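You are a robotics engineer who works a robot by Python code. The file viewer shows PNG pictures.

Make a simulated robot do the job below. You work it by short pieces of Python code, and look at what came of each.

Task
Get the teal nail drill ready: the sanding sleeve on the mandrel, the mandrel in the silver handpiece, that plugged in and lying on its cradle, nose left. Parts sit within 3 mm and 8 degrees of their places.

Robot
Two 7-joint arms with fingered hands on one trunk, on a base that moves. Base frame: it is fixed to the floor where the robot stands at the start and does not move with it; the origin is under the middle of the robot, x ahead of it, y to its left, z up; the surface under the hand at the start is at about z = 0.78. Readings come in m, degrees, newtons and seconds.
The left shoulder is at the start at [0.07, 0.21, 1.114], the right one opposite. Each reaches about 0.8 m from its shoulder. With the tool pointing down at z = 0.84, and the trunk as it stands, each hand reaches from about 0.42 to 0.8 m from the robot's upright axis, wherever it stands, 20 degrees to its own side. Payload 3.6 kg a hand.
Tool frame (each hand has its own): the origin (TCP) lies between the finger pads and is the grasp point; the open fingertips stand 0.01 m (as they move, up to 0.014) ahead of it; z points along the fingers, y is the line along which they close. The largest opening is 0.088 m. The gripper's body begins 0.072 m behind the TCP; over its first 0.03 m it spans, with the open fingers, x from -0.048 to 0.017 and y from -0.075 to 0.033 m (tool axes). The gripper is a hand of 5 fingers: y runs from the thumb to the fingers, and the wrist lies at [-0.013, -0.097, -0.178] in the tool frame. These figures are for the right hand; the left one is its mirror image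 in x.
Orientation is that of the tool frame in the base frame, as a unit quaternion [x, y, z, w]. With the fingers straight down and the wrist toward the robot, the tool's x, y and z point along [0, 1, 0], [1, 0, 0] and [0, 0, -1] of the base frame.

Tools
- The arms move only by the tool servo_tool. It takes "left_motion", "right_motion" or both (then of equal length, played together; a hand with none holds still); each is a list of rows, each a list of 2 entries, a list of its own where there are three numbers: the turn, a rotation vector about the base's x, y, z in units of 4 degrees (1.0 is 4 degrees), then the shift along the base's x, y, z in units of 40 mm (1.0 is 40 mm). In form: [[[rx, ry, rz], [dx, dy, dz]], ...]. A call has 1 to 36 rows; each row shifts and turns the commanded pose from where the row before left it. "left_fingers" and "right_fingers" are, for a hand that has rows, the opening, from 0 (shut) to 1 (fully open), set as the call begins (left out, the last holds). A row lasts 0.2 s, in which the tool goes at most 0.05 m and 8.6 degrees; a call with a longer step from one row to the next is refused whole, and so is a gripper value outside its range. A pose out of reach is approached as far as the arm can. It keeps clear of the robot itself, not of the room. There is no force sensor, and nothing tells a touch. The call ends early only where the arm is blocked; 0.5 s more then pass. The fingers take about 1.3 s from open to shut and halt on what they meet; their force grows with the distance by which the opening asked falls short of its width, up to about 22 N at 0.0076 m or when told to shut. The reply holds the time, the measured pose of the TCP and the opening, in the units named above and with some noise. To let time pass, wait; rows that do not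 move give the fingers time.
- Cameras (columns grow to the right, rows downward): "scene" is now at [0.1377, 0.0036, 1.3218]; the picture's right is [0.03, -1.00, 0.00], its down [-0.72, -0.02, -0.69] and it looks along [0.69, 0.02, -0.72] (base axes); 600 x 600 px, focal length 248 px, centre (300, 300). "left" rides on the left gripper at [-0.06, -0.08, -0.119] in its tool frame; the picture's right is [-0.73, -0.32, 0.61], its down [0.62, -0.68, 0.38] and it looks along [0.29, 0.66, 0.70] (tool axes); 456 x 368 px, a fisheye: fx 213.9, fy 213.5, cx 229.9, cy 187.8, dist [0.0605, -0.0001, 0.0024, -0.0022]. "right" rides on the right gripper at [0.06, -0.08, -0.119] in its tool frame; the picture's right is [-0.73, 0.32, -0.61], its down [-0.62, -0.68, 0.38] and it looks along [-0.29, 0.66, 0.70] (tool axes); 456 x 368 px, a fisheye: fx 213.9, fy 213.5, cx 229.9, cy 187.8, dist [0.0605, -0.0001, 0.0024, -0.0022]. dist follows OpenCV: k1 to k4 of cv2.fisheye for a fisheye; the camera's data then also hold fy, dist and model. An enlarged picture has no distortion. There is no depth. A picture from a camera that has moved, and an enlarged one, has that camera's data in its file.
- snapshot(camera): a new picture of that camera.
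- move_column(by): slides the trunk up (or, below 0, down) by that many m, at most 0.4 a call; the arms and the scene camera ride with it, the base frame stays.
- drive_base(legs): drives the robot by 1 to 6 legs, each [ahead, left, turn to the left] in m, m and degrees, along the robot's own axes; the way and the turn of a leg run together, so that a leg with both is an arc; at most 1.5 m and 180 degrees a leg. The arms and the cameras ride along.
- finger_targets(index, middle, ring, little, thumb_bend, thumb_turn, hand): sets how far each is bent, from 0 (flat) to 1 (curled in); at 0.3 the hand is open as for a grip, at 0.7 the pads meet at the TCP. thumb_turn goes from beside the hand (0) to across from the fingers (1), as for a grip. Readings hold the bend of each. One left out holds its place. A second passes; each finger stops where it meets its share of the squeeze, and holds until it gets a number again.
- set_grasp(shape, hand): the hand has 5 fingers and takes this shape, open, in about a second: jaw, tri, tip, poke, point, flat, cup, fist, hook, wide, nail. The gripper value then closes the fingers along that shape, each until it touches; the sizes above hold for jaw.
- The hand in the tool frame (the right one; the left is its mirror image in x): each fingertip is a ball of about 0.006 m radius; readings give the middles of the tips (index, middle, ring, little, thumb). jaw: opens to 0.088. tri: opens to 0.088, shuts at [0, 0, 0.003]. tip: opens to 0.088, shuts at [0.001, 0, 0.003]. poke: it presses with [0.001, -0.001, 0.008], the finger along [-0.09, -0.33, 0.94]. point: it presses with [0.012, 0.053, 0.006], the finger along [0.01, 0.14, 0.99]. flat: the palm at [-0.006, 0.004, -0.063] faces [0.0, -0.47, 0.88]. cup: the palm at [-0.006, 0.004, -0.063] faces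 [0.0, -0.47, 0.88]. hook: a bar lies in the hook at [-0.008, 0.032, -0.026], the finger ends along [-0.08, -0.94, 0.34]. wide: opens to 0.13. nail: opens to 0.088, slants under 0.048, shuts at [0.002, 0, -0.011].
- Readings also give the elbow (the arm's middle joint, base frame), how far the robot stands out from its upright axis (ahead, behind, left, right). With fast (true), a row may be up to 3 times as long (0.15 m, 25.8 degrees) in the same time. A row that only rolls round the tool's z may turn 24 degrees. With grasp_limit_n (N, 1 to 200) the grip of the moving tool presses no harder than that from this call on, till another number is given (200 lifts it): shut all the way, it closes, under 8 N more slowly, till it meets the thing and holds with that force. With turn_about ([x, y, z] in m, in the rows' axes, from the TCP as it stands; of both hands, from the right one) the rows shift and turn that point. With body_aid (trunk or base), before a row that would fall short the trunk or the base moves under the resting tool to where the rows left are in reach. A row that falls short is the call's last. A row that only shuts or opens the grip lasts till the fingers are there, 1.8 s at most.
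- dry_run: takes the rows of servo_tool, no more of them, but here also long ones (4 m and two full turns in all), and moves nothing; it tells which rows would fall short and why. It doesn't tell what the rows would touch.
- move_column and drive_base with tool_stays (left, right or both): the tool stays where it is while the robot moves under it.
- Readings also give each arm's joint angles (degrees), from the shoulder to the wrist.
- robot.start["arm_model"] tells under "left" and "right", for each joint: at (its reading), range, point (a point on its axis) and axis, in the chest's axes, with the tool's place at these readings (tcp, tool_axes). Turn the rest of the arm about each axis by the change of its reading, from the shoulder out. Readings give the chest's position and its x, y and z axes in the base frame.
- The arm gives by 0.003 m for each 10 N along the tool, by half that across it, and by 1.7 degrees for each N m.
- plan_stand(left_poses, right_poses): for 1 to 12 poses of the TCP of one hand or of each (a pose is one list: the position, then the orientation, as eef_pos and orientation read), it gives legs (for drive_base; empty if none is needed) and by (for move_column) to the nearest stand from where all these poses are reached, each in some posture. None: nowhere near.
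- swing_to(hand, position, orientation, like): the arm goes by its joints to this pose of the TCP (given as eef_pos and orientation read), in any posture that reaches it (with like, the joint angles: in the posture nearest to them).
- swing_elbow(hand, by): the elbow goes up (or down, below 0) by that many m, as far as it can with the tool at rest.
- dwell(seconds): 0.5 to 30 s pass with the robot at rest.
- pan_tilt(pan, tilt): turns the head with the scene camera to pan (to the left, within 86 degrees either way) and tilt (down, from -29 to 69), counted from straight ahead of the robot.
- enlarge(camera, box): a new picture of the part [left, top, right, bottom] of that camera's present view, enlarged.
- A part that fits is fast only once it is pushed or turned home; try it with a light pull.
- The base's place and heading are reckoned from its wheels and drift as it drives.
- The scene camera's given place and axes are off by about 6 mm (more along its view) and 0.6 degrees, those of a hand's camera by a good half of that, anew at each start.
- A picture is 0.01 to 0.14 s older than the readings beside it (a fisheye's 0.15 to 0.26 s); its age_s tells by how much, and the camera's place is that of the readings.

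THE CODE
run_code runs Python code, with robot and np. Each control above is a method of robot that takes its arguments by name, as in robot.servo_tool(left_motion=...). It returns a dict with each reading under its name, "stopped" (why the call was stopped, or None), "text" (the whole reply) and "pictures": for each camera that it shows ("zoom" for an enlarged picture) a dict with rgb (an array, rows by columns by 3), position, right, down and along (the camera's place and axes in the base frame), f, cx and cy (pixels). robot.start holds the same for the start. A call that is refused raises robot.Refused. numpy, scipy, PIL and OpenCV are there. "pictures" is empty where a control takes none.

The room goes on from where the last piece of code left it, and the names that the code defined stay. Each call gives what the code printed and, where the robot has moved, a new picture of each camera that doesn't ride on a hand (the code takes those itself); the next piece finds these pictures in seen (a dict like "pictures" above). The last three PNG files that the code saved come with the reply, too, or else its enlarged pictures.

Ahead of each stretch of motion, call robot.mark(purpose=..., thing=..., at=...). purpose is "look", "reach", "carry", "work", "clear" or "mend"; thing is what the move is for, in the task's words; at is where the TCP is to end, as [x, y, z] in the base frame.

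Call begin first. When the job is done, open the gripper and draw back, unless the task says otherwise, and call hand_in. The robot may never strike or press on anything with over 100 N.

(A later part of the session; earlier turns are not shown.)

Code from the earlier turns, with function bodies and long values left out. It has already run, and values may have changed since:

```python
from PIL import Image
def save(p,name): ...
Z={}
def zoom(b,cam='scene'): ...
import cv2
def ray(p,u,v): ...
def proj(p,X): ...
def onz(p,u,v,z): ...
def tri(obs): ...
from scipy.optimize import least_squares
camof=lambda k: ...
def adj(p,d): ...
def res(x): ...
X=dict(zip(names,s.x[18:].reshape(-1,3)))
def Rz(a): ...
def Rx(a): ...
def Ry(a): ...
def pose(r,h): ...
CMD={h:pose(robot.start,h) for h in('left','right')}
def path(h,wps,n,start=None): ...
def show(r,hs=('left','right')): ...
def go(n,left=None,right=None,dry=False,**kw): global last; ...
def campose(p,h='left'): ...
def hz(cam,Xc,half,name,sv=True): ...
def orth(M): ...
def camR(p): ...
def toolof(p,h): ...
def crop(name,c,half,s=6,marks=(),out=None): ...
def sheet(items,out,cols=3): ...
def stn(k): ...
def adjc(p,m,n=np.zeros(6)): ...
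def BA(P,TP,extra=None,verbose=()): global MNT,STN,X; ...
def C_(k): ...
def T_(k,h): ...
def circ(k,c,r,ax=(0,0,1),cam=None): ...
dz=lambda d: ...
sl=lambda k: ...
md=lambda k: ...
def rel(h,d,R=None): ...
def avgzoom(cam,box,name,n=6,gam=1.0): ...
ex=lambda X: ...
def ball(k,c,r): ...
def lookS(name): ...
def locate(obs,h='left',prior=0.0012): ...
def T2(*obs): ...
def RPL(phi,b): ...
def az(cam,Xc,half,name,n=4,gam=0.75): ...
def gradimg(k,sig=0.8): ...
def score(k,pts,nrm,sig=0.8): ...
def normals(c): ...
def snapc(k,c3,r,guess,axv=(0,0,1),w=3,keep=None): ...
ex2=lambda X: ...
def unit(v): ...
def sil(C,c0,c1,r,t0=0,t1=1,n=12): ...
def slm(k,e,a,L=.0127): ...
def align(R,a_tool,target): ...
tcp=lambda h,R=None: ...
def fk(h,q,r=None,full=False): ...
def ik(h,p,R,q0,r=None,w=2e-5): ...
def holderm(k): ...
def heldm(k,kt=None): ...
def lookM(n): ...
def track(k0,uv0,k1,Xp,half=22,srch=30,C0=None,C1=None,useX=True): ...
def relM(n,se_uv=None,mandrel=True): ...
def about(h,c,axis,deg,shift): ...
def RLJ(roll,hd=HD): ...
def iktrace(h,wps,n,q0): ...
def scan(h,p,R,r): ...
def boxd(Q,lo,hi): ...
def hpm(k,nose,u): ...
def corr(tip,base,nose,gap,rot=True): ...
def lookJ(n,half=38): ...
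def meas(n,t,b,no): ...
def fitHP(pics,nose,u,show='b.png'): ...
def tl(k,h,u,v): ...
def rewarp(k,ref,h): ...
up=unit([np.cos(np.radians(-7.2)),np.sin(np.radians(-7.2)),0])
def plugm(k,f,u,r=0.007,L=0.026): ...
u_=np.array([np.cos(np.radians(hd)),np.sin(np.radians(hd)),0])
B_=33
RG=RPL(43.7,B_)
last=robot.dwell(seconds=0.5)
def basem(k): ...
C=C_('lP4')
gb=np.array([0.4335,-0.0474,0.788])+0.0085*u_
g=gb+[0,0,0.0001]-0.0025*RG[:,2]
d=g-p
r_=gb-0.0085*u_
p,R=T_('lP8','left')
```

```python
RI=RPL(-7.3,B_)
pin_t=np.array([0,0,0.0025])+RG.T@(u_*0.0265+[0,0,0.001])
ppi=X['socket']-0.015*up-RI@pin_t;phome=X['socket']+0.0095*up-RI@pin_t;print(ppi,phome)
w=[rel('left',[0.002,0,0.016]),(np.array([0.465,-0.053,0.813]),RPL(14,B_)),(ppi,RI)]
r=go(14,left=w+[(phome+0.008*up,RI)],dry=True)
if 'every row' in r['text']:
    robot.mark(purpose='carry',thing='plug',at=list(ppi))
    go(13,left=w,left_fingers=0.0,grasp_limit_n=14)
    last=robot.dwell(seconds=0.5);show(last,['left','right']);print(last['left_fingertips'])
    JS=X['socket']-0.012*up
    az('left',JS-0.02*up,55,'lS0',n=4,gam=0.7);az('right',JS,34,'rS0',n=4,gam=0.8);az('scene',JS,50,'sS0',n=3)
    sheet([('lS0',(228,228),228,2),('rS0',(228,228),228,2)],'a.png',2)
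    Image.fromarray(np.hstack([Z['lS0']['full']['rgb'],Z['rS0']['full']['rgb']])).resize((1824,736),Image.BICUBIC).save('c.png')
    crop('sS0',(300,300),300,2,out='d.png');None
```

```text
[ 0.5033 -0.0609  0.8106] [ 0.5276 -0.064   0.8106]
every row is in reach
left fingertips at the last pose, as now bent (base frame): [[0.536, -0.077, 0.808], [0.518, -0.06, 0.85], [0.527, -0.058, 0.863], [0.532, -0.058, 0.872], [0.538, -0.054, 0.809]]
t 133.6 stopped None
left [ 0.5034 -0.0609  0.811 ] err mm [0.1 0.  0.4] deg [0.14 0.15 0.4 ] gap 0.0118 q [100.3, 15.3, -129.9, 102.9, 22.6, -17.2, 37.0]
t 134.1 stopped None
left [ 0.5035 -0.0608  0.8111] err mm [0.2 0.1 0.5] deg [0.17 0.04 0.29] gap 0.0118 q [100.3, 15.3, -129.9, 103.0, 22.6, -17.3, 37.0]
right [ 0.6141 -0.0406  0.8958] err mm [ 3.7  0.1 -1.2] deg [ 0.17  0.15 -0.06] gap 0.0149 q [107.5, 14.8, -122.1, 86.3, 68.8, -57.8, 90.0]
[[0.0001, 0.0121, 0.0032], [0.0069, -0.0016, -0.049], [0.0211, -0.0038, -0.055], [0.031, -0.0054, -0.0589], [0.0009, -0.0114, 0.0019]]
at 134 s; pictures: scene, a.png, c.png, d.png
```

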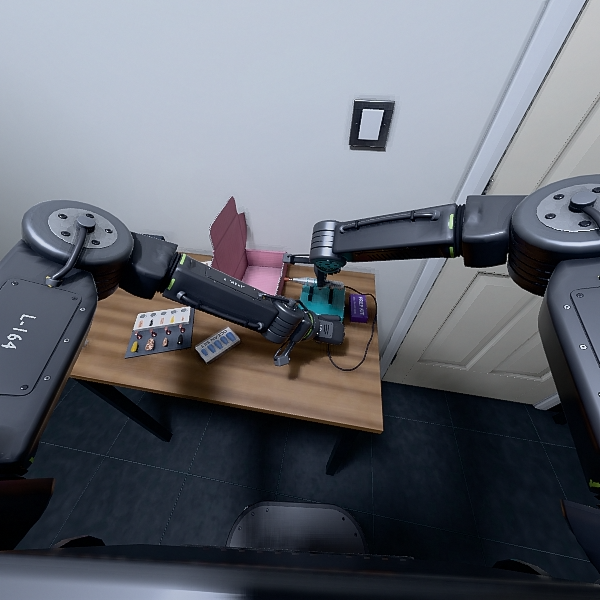

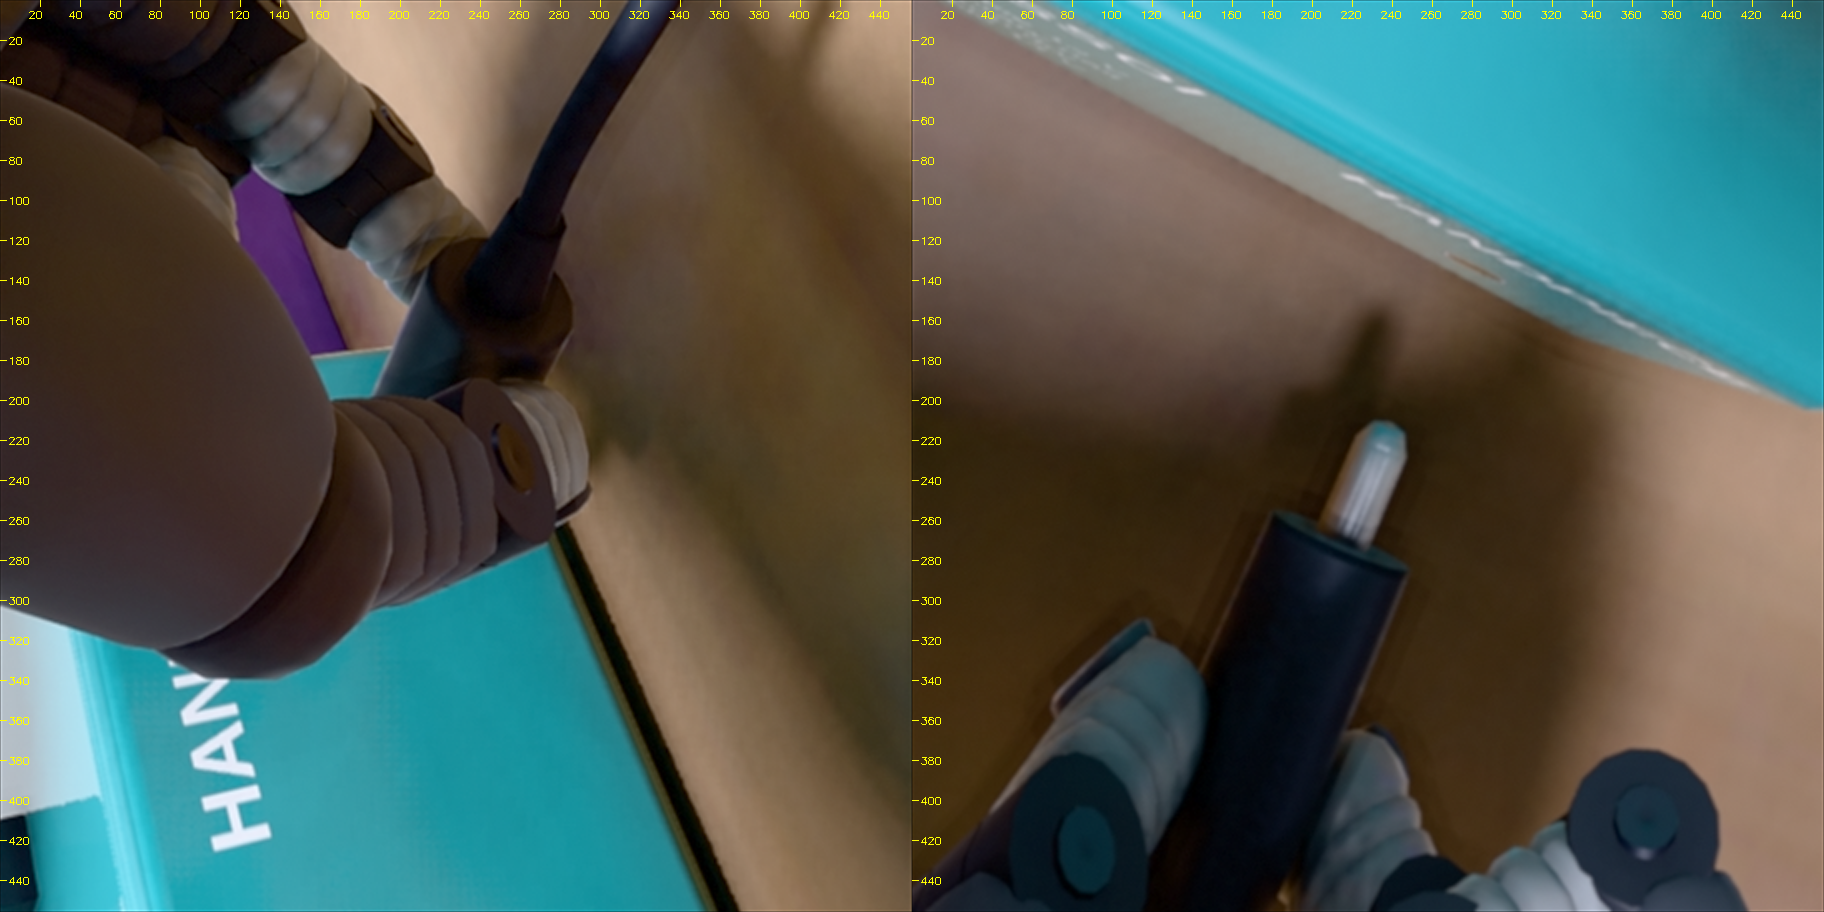

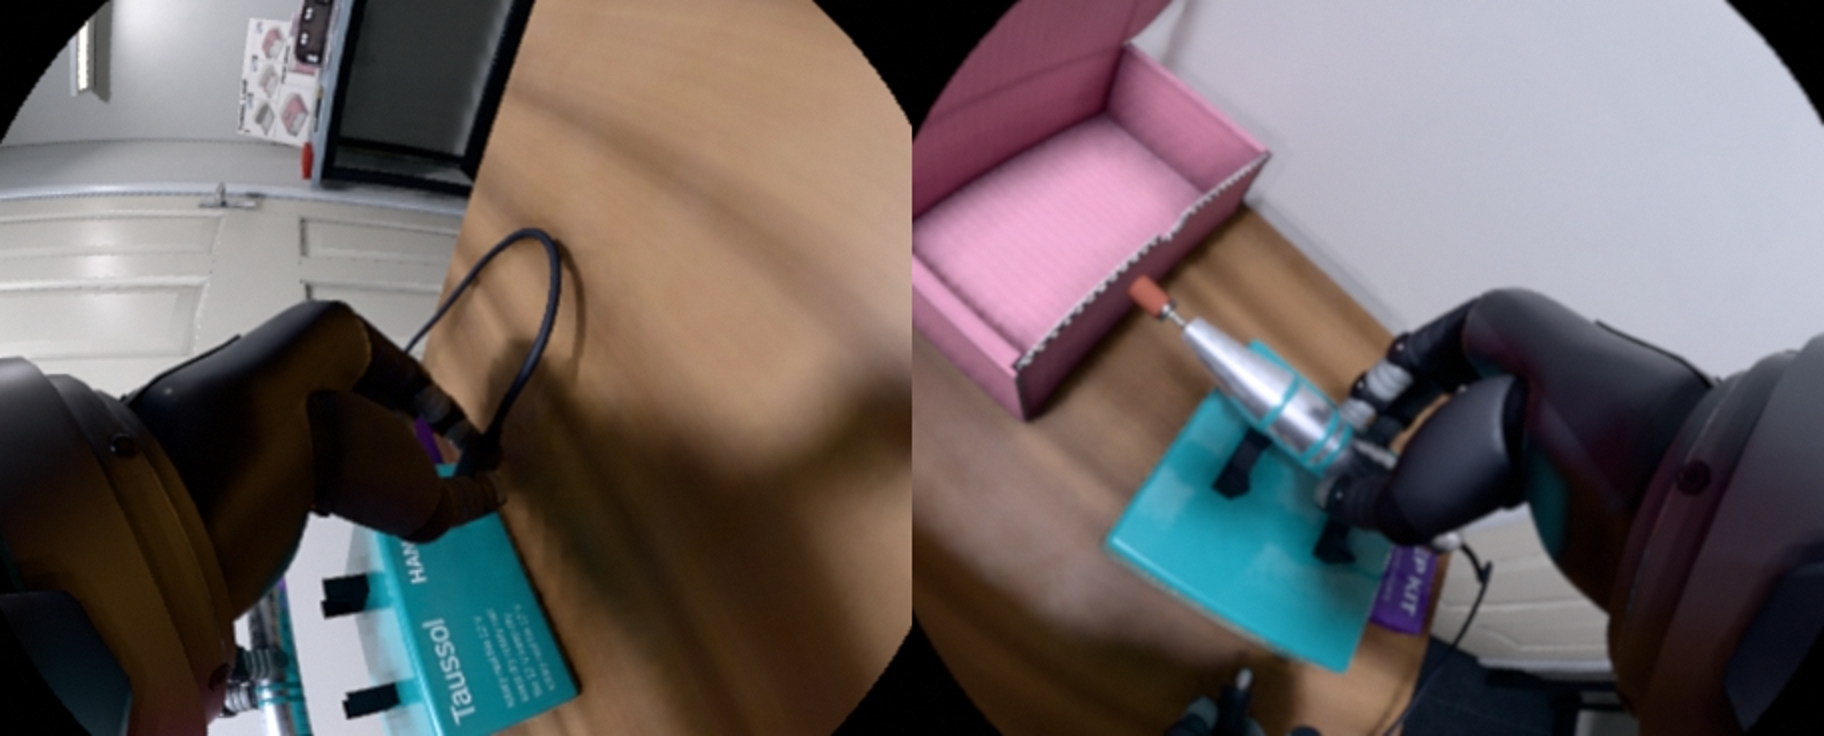

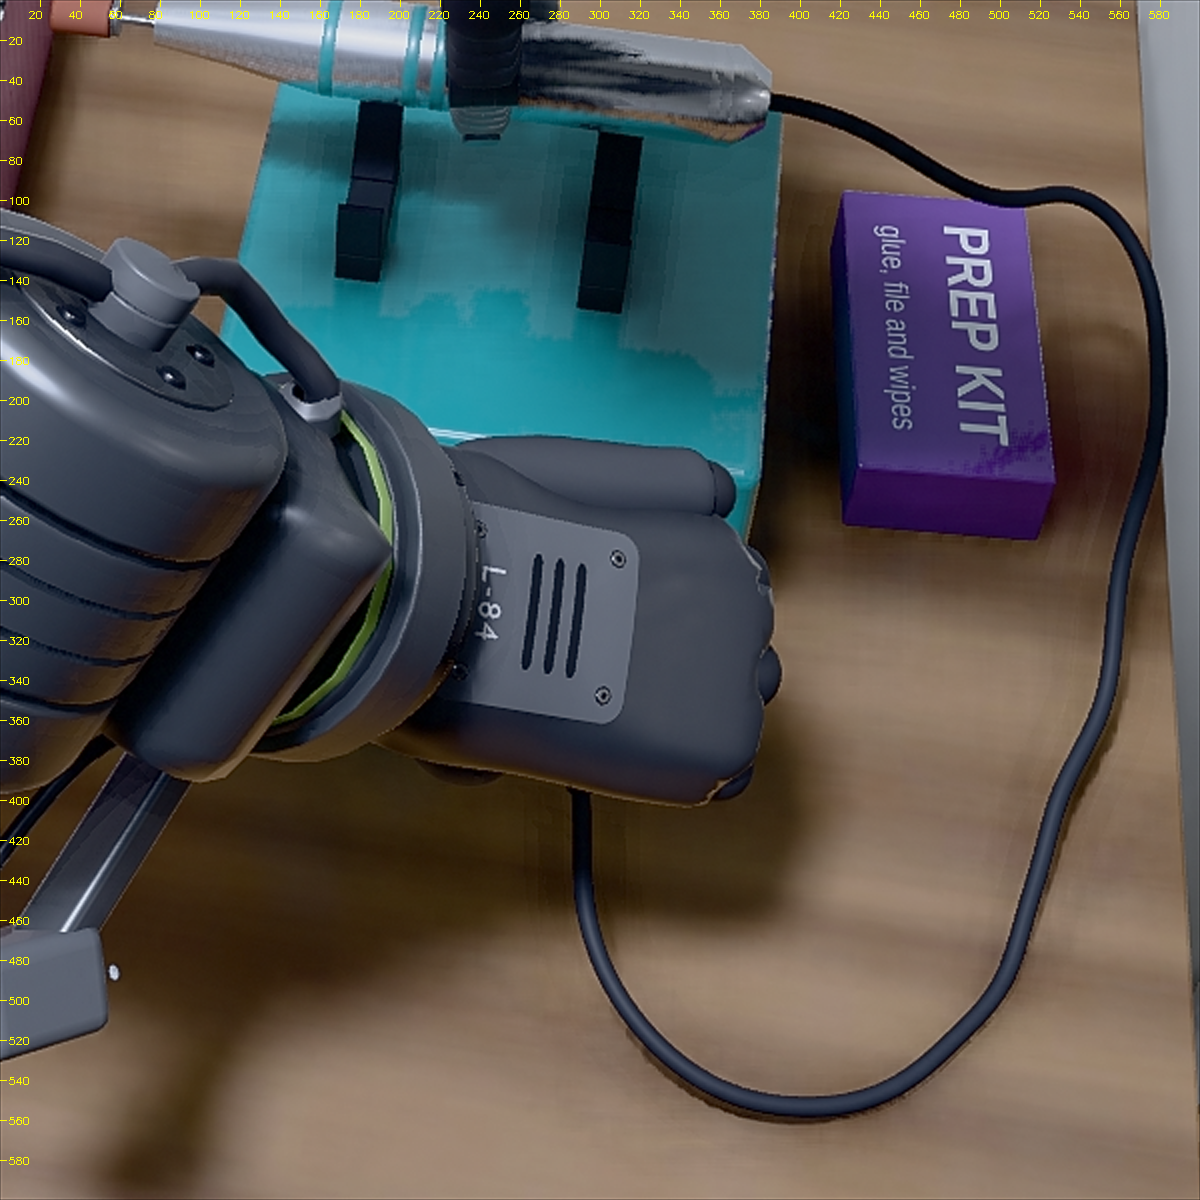

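```python
e1=np.array([-up[1],up[0],0]);e2=np.array([0,0,1.])
az('left',X['socket']+0.035*e1,70,'lS0b',n=4,gam=0.9)
az('left',CMD['left'][0]-0.004*up,26,'lS0c',n=6,gam=0.55)
az('right',JS-0.004*up,26,'rS0c',n=5,gam=0.7)
az('right',np.array([0.58,-0.04,0.84]),75,'rS0b',n=3,gam=0.9)
for k in ('lS0','lS0b','lS0c','rS0','rS0b','rS0c'):print(k,stn(k),Z[k]['position'])
def rect(k,s=8):
    C=C_(k);a=(0.092-np.arange(0,130*s)/s/1000);b=(0.035-np.arange(0,70*s)/s/1000)
    A,Bq=np.meshgrid(a,b);P=X['socket']+A[...,None]*e1+Bq[...,None]*e2-C['position']
    x=P@C['right'];y=P@C['down'];z=P@C['along']
    o=cv2.remap(Z[k]['rgb'],(C['f']*x/z+C['cx']).astype(np.float32),(C.get('fy',C['f'])*y/z+C['cy']).astype(np.float32),cv2.INTER_CUBIC).copy()
    for t in range(-30,91,10):cv2.line(o,((92-t)*s,0),((92-t)*s,8),(255,255,0),1);cv2.putText(o,str(t),((92-t)*s-8,20),0,0.4,(255,255,0),1)
    for t in range(-30,31,10):cv2.line(o,(0,(35-t)*s),(8,(35-t)*s),(255,255,0),1);cv2.putText(o,str(t),(10,(35-t)*s+4),0,0.4,(255,255,0),1)
    cv2.circle(o,(92*s,35*s),int(3.5*s),(0,255,0),1);cv2.putText(o,k,(40,50),0,0.7,(255,255,0),1)
    return o
sheet([rect(k) for k in ('lH5','sP1','lP3','lS0b')],'a.png',2)
sheet([('lS0c',(228,228),228,2),('rS0c',(228,228),228,2)],'b.png',2)
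```

```text
lS0 ('left', np.float64(0.3993), np.float64(0.0326), np.float64(0.878)) [0.3993 0.0326 0.878 ]
lS0b ('left', np.float64(0.3993), np.float64(0.0326), np.float64(0.878)) [0.3993 0.0326 0.878 ]
lS0c ('left', np.float64(0.3993), np.float64(0.0326), np.float64(0.878)) [0.3993 0.0326 0.878 ]
rS0 ('right', np.float64(0.543), np.float64(0.029), np.float64(1.0149)) [0.543  0.029  1.0149]
rS0b ('right', np.float64(0.543), np.float64(0.029), np.float64(1.0149)) [0.543  0.029  1.0149]
rS0c ('right', np.float64(0.543), np.float64(0.029), np.float64(1.0149)) [0.543  0.029  1.0149]
at 134 s; pictures: b.png
```

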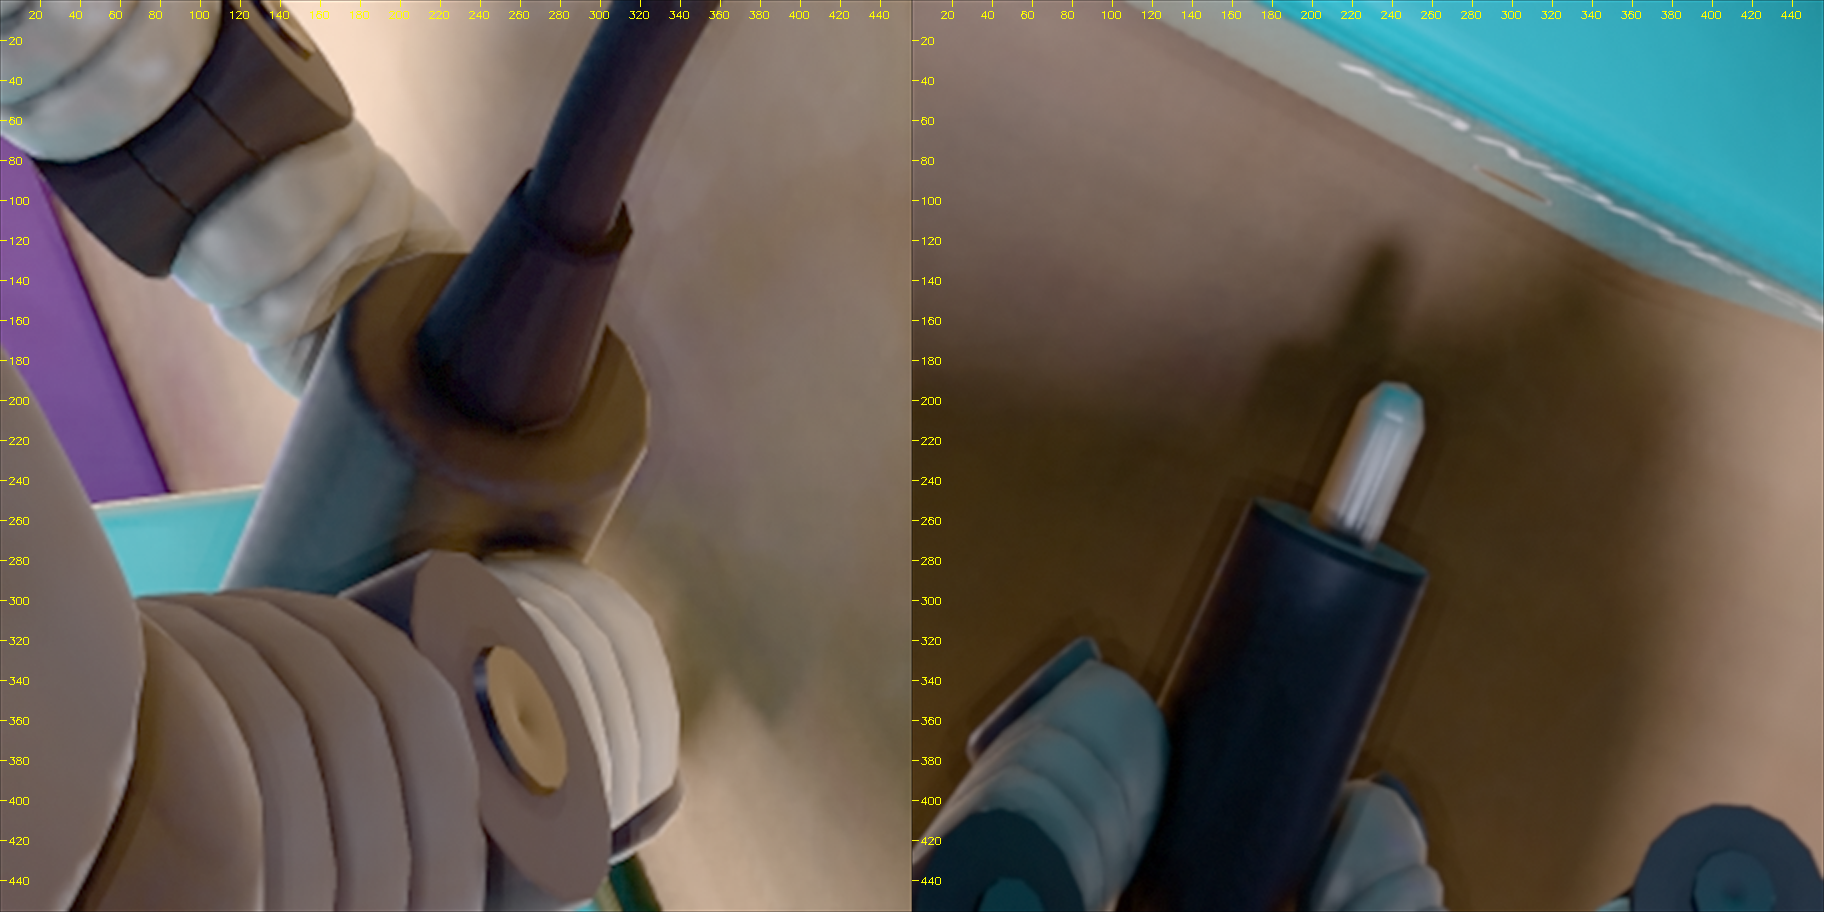

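View /workdir/runs/start0/a.png

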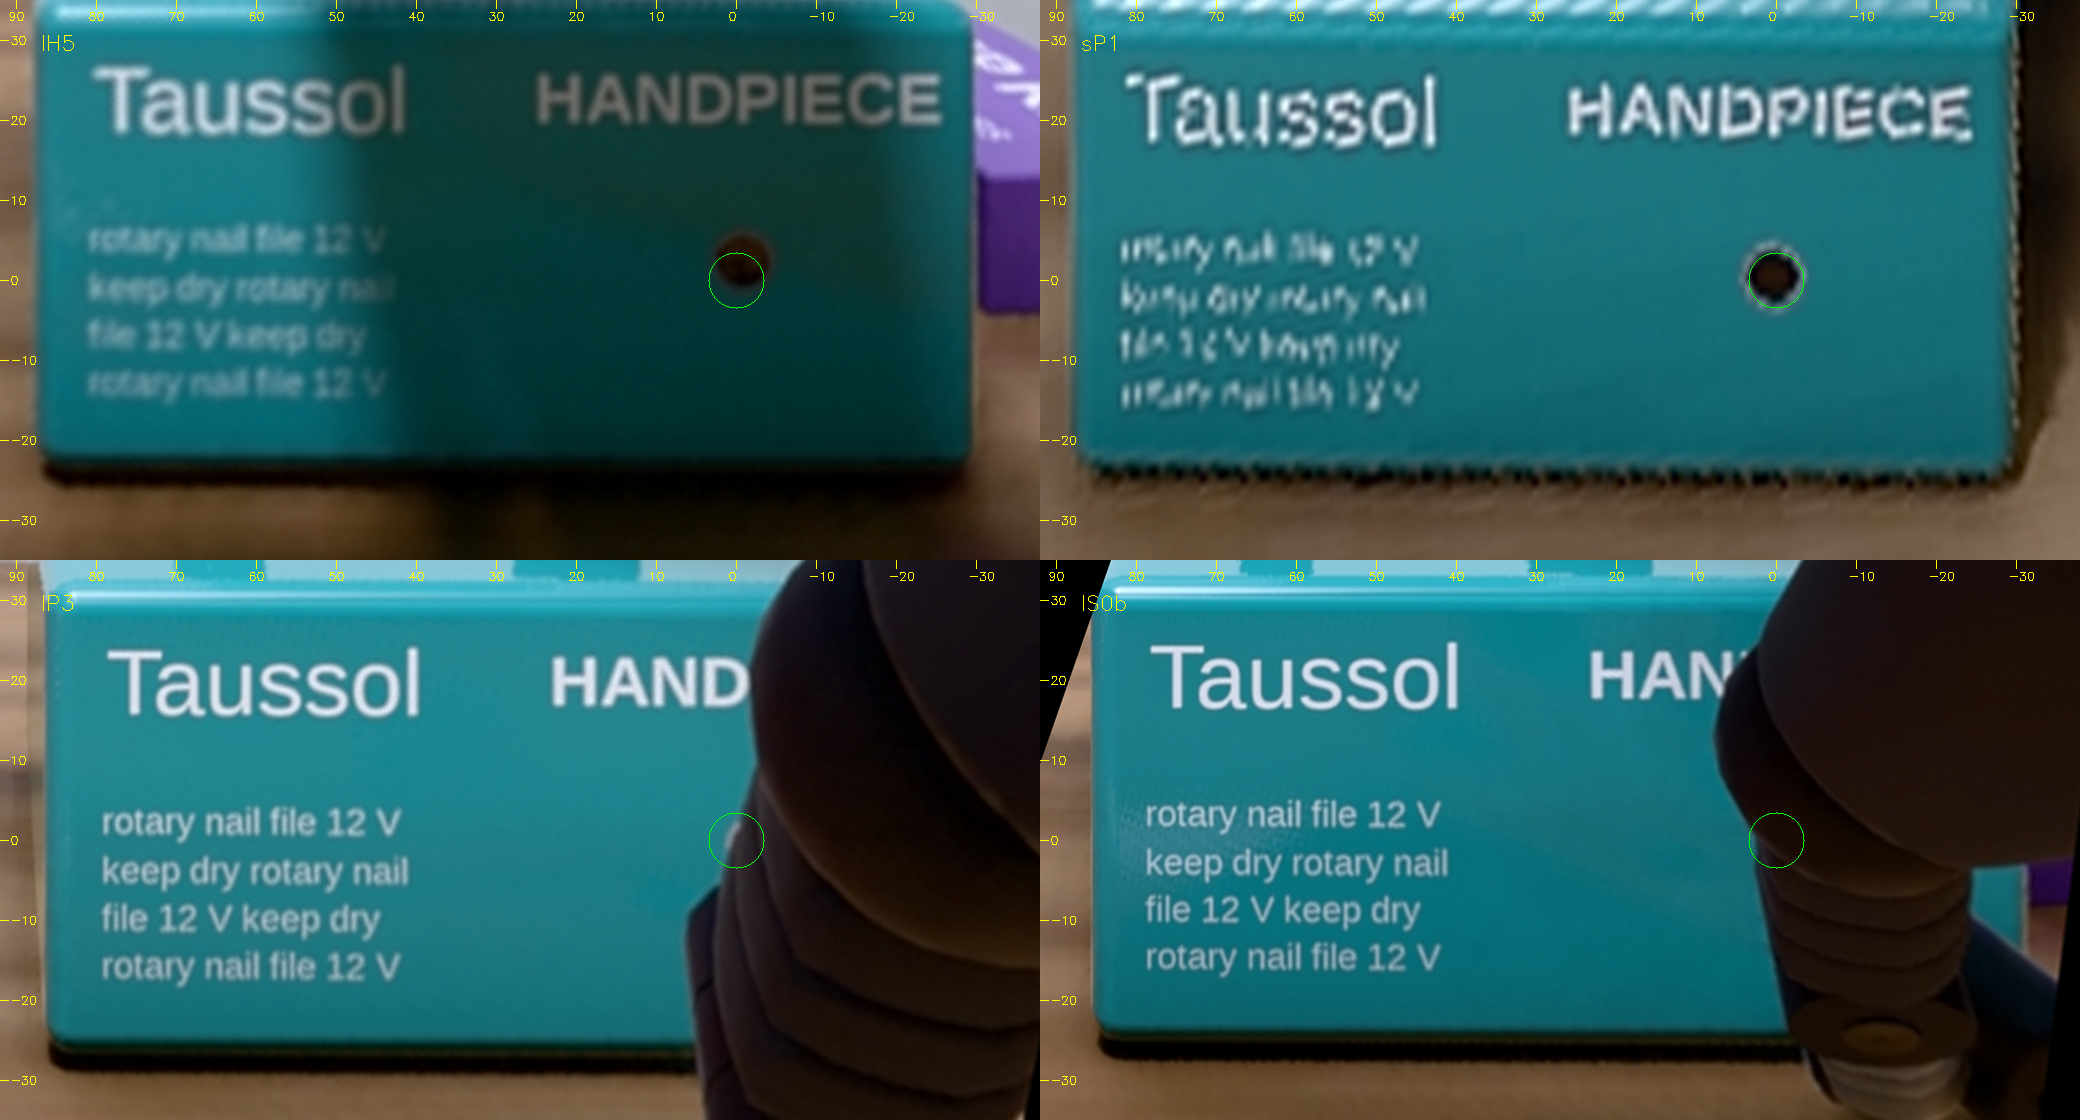

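```python
S=X['socket']
FEAT=dict(Hb=(25.8,17.1),Ht=(25.8,23.1),Tt=(81.1,23.9),lb=(42.2,15.8),r4=(81.8,-17.0),V4=(46.2,-17.0))
F3={k:S+(a*e1+b*e2)/1000 for k,(a,b) in FEAT.items()}
seenf=dict(Hb=(551,138),Ht=(551,91),Tt=(110,86),lb=(419,149),r4=(106,410),V4=(389,410))
C0=C_('lS0b')
obs=[('lS0b',F3[k],*proj(C0,S+((92-x/8)*e1+(35-y/8)*e2)/1000),0.8) for k,(x,y) in seenf.items()]
locate(obs,prior=0.002)
locate([('rS0c',S,299,92,0.7)],'right',prior=0.002)
def rd(k,u,v,c,a):
    o,d=ray(C_(k),u,v);n=unit(np.cross(d,a));return abs((c-o)@n)
def fitplug(body,pin,pts,f0,rel_=()):
    def un_(x):return f0+x[:3]/1000,Rz(-7.3+x[3])@Ry(-x[4])@np.array([1,0,0.])
    def res(x):
        f,a=un_(x);r=[]
        r+=[(rd(k,u,v,f,a)-0.007-x[5]/1000)*1e4 for k,u,v in body]
        r+=[(rd(k,u,v,f,a)-0.0025-x[6]/1000)*1e4 for k,u,v in pin]
        for k,u,v,s,sg in pts:
            r+=list((proj(C_(k),f+a*s)-[u,v])/sg)
        return np.r_[r,x[5]/0.15,x[6]/0.15]
    s=least_squares(res,np.zeros(7));f,a=un_(s.x)
    cov=np.linalg.inv(s.jac.T@s.jac)
    t=f+a*0.0095-S
    print('tip rel socket: along %.1f left %.1f up %.1f mm; yaw %.1f pitch(up) %.1f'%(t@up*1e3,t@e1*1e3,t[2]*1e3,s.x[3],s.x[4]),'sd',np.sqrt(np.diag(cov)).round(2),s.x[5:].round(2),'\nres',s.fun.round(1))
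    return f,a
body=[('lS0c',*p) for p in[(112,293),(140,222),(168,158),(293,279),(322,228)]]+[('rS0c',*p) for p in[(172,252),(150,297),(128,345),(256,290),(238,332),(216,385)]]
pin=[('rS0c',*p) for p in[(203,250),(221,210),(238,268),(256,217)]]
pts=[('rS0c',241,193,0.0095,1.5),('rS0c',214,269,0,1),('lS0c',289,105,-0.0355,2),('lS0c',248,187,-0.0255,3)]
fP,aP=fitplug(body,pin,pts,S-0.025*up)
sheet([(k,(228,228),228,2,plugm(k,fP,aP,0.0071,0.025)+[circ(k,S,0.0035,up)]) for k in('lS0c','rS0c')],'e.png',2)
```

```text
station [-0.5  2.9 -0.2] res [ 0.4  0.1  0.1  0.2 -0.7 -0.2 -0.1 -0.7  0.4  0.5  0.2  0.3]
station [ 1.   0.6 -0.3] res [-0. -0.]
tip rel socket: along -14.5 left 0.0 up -1.9 mm; yaw 0.6 pitch(up) 0.4 sd [0.1  0.11 0.22 0.32 0.54 0.03 0.05] [0.27 0.38] 
res [-0.9  2.1  2.3  1.7  2.6 -1.8 -0.7 -1.5 -0.8 -1.2 -0.7 -0.3 -0.   4.1 -2.   4.4  1.1  0.3  0.4 -1.1  0.5  0.7 -2.2  1.8  2.5]
at 134 s; pictures: e.png
```

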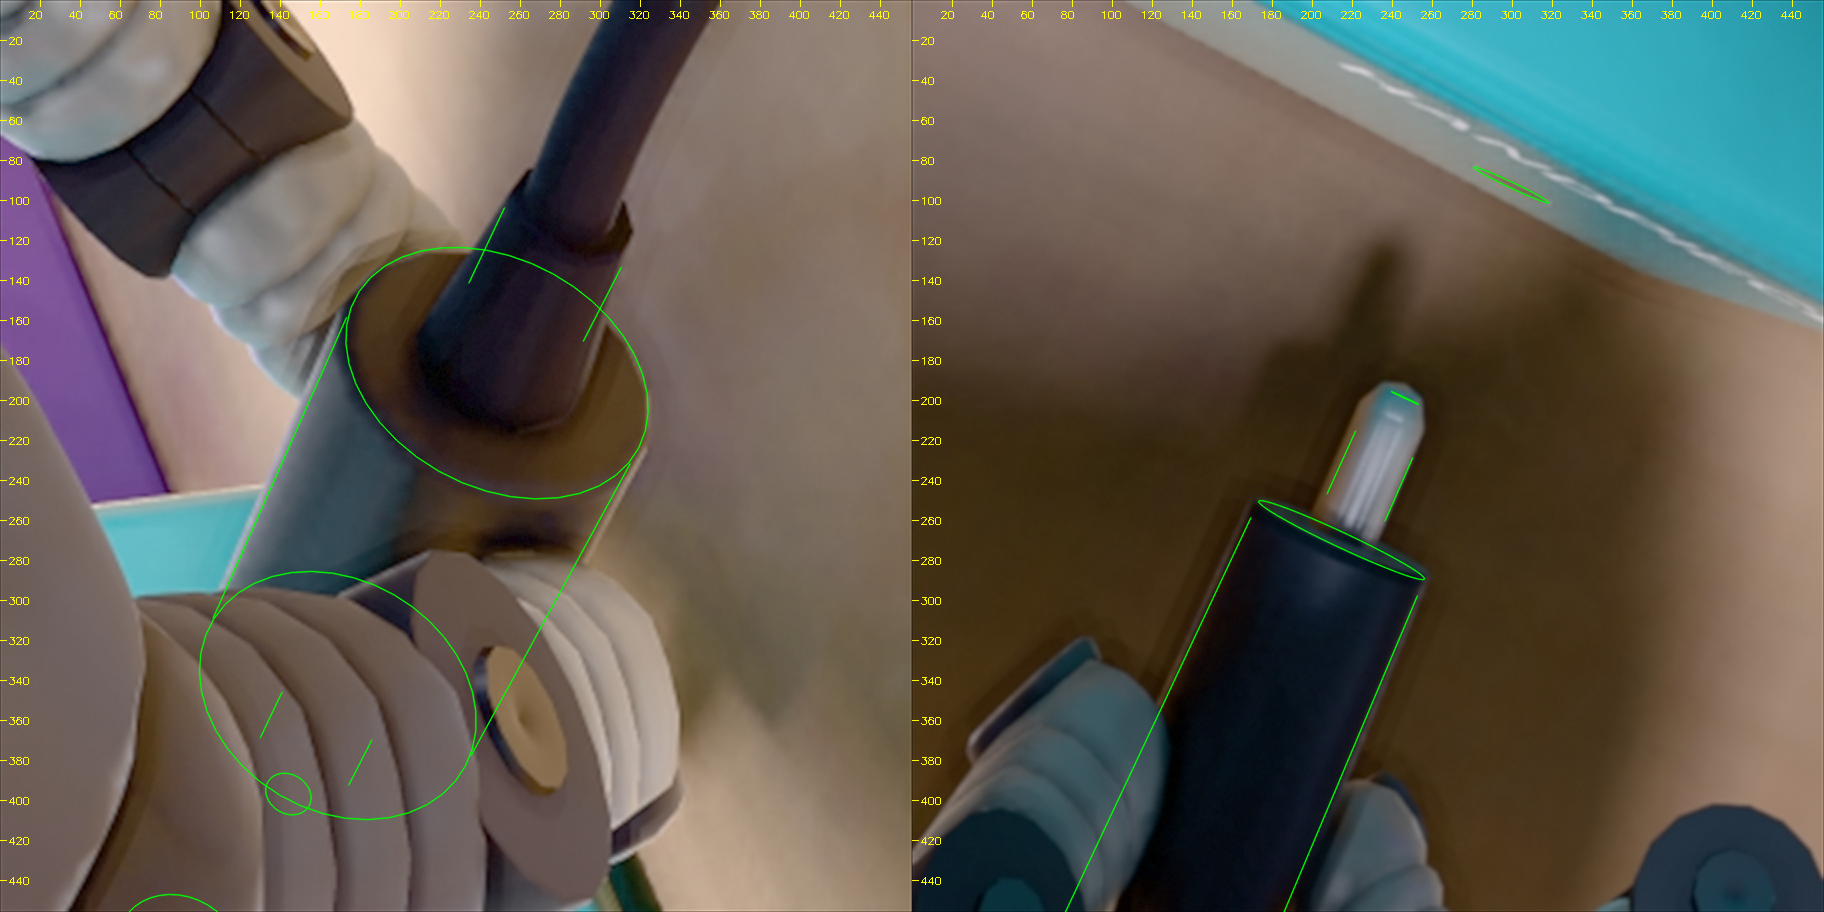

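```python
p,R=T_('lS0c','left');tips=[p+R@np.array(last['left_fingertips'][i]) for i in(0,4)]
m=(tips[0]+tips[1])/2;d=m-fP;print(p,m,'axis coords',d@aP,d@e1-(d@aP)*(aP@e1),d[2]-(d@aP)*aP[2])
sheet([(k,(228,228),228,2,plugm(k,fP,aP,0.0071,0.025)[:2]+[ball(k,t,0.006) for t in tips]+[ball(k,p+R@np.array(last['left_fingertips'][i]),0.006) for i in(1,2,3)]) for k in('lS0c','rS0')]+[('rS0b',(228,228),228,2,basem('rS0b'))],'e.png',2)
```

```text
[ 0.5032 -0.0578  0.8104] [ 0.505  -0.0584  0.8085] axis coords -0.01744164298978732 0.0029302791296085097 0.0011044075424956874
at 134 s; pictures: e.png
```

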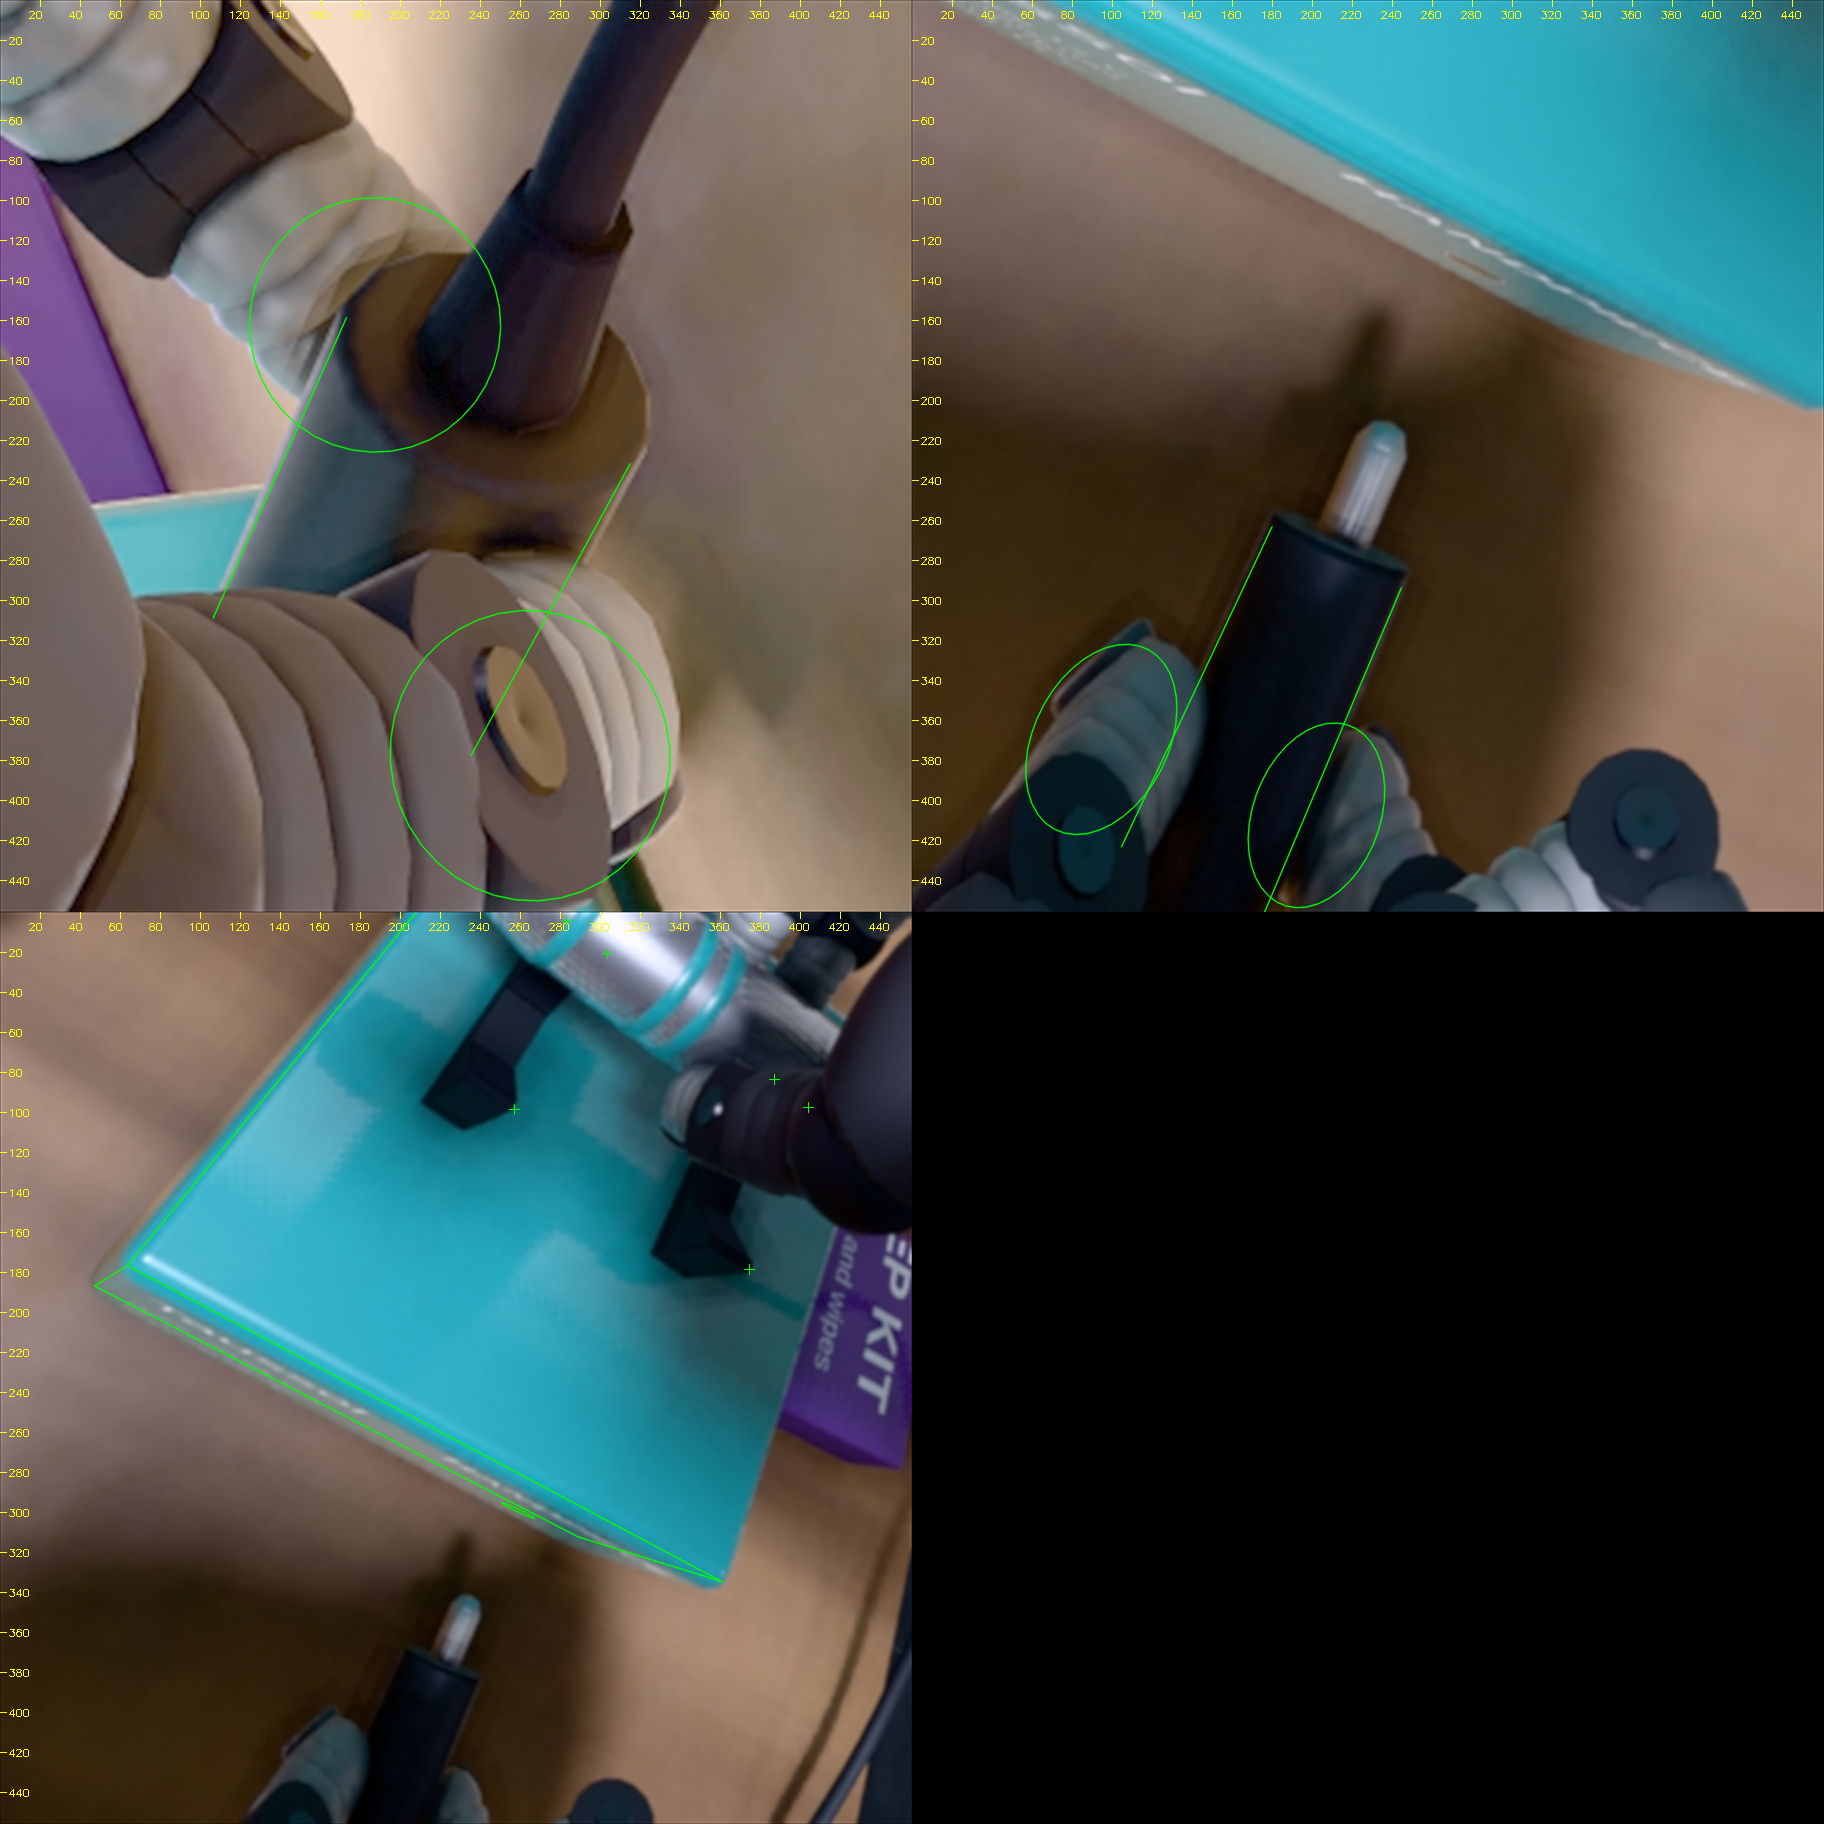

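```python
robot.mark(purpose='work',thing='plug (into the socket)',at=list(phome))
go(4,left=[rel('left',0.012*up-0.0002*e1+[0,0,0.0014])])
last=robot.dwell(seconds=0.5);show(last,['left','right'])
def lookS(n):
    az('left',X['socket']+0.035*e1,70,'lS%sb'%n,n=3,gam=0.9)
    az('left',CMD['left'][0]-0.004*up,26,'lS%sc'%n,n=4,gam=0.55)
    az('right',S-0.010*up,26,'rS%sc'%n,n=4,gam=0.7)
    sheet([('lS%sc'%n,(228,228),228,2),('rS%sc'%n,(228,228),228,2),rect('lS%sb'%n)[:,:912]],'S%s.png'%n,2)
lookS(1)
```

```text
t 135.2 stopped None
left [ 0.5147 -0.0622  0.8131] err mm [-0.4  0.4  1.1] deg [0.02 0.05 0.37] gap 0.0118 q [100.9, 14.2, -130.7, 100.3, 23.8, -15.0, 36.8]
t 135.7 stopped None
left [ 0.5149 -0.0623  0.8133] err mm [-0.2  0.3  1.3] deg [0.06 0.05 0.26] gap 0.0118 q [100.9, 14.2, -130.7, 100.3, 23.8, -15.0, 36.8]
right [ 0.6141 -0.0406  0.8958] err mm [ 3.7  0.1 -1.2] deg [ 0.17  0.15 -0.06] gap 0.0149 q [107.5, 14.8, -122.1, 86.3, 68.8, -57.8, 90.0]
at 136 s; pictures: scene, S1.png
```

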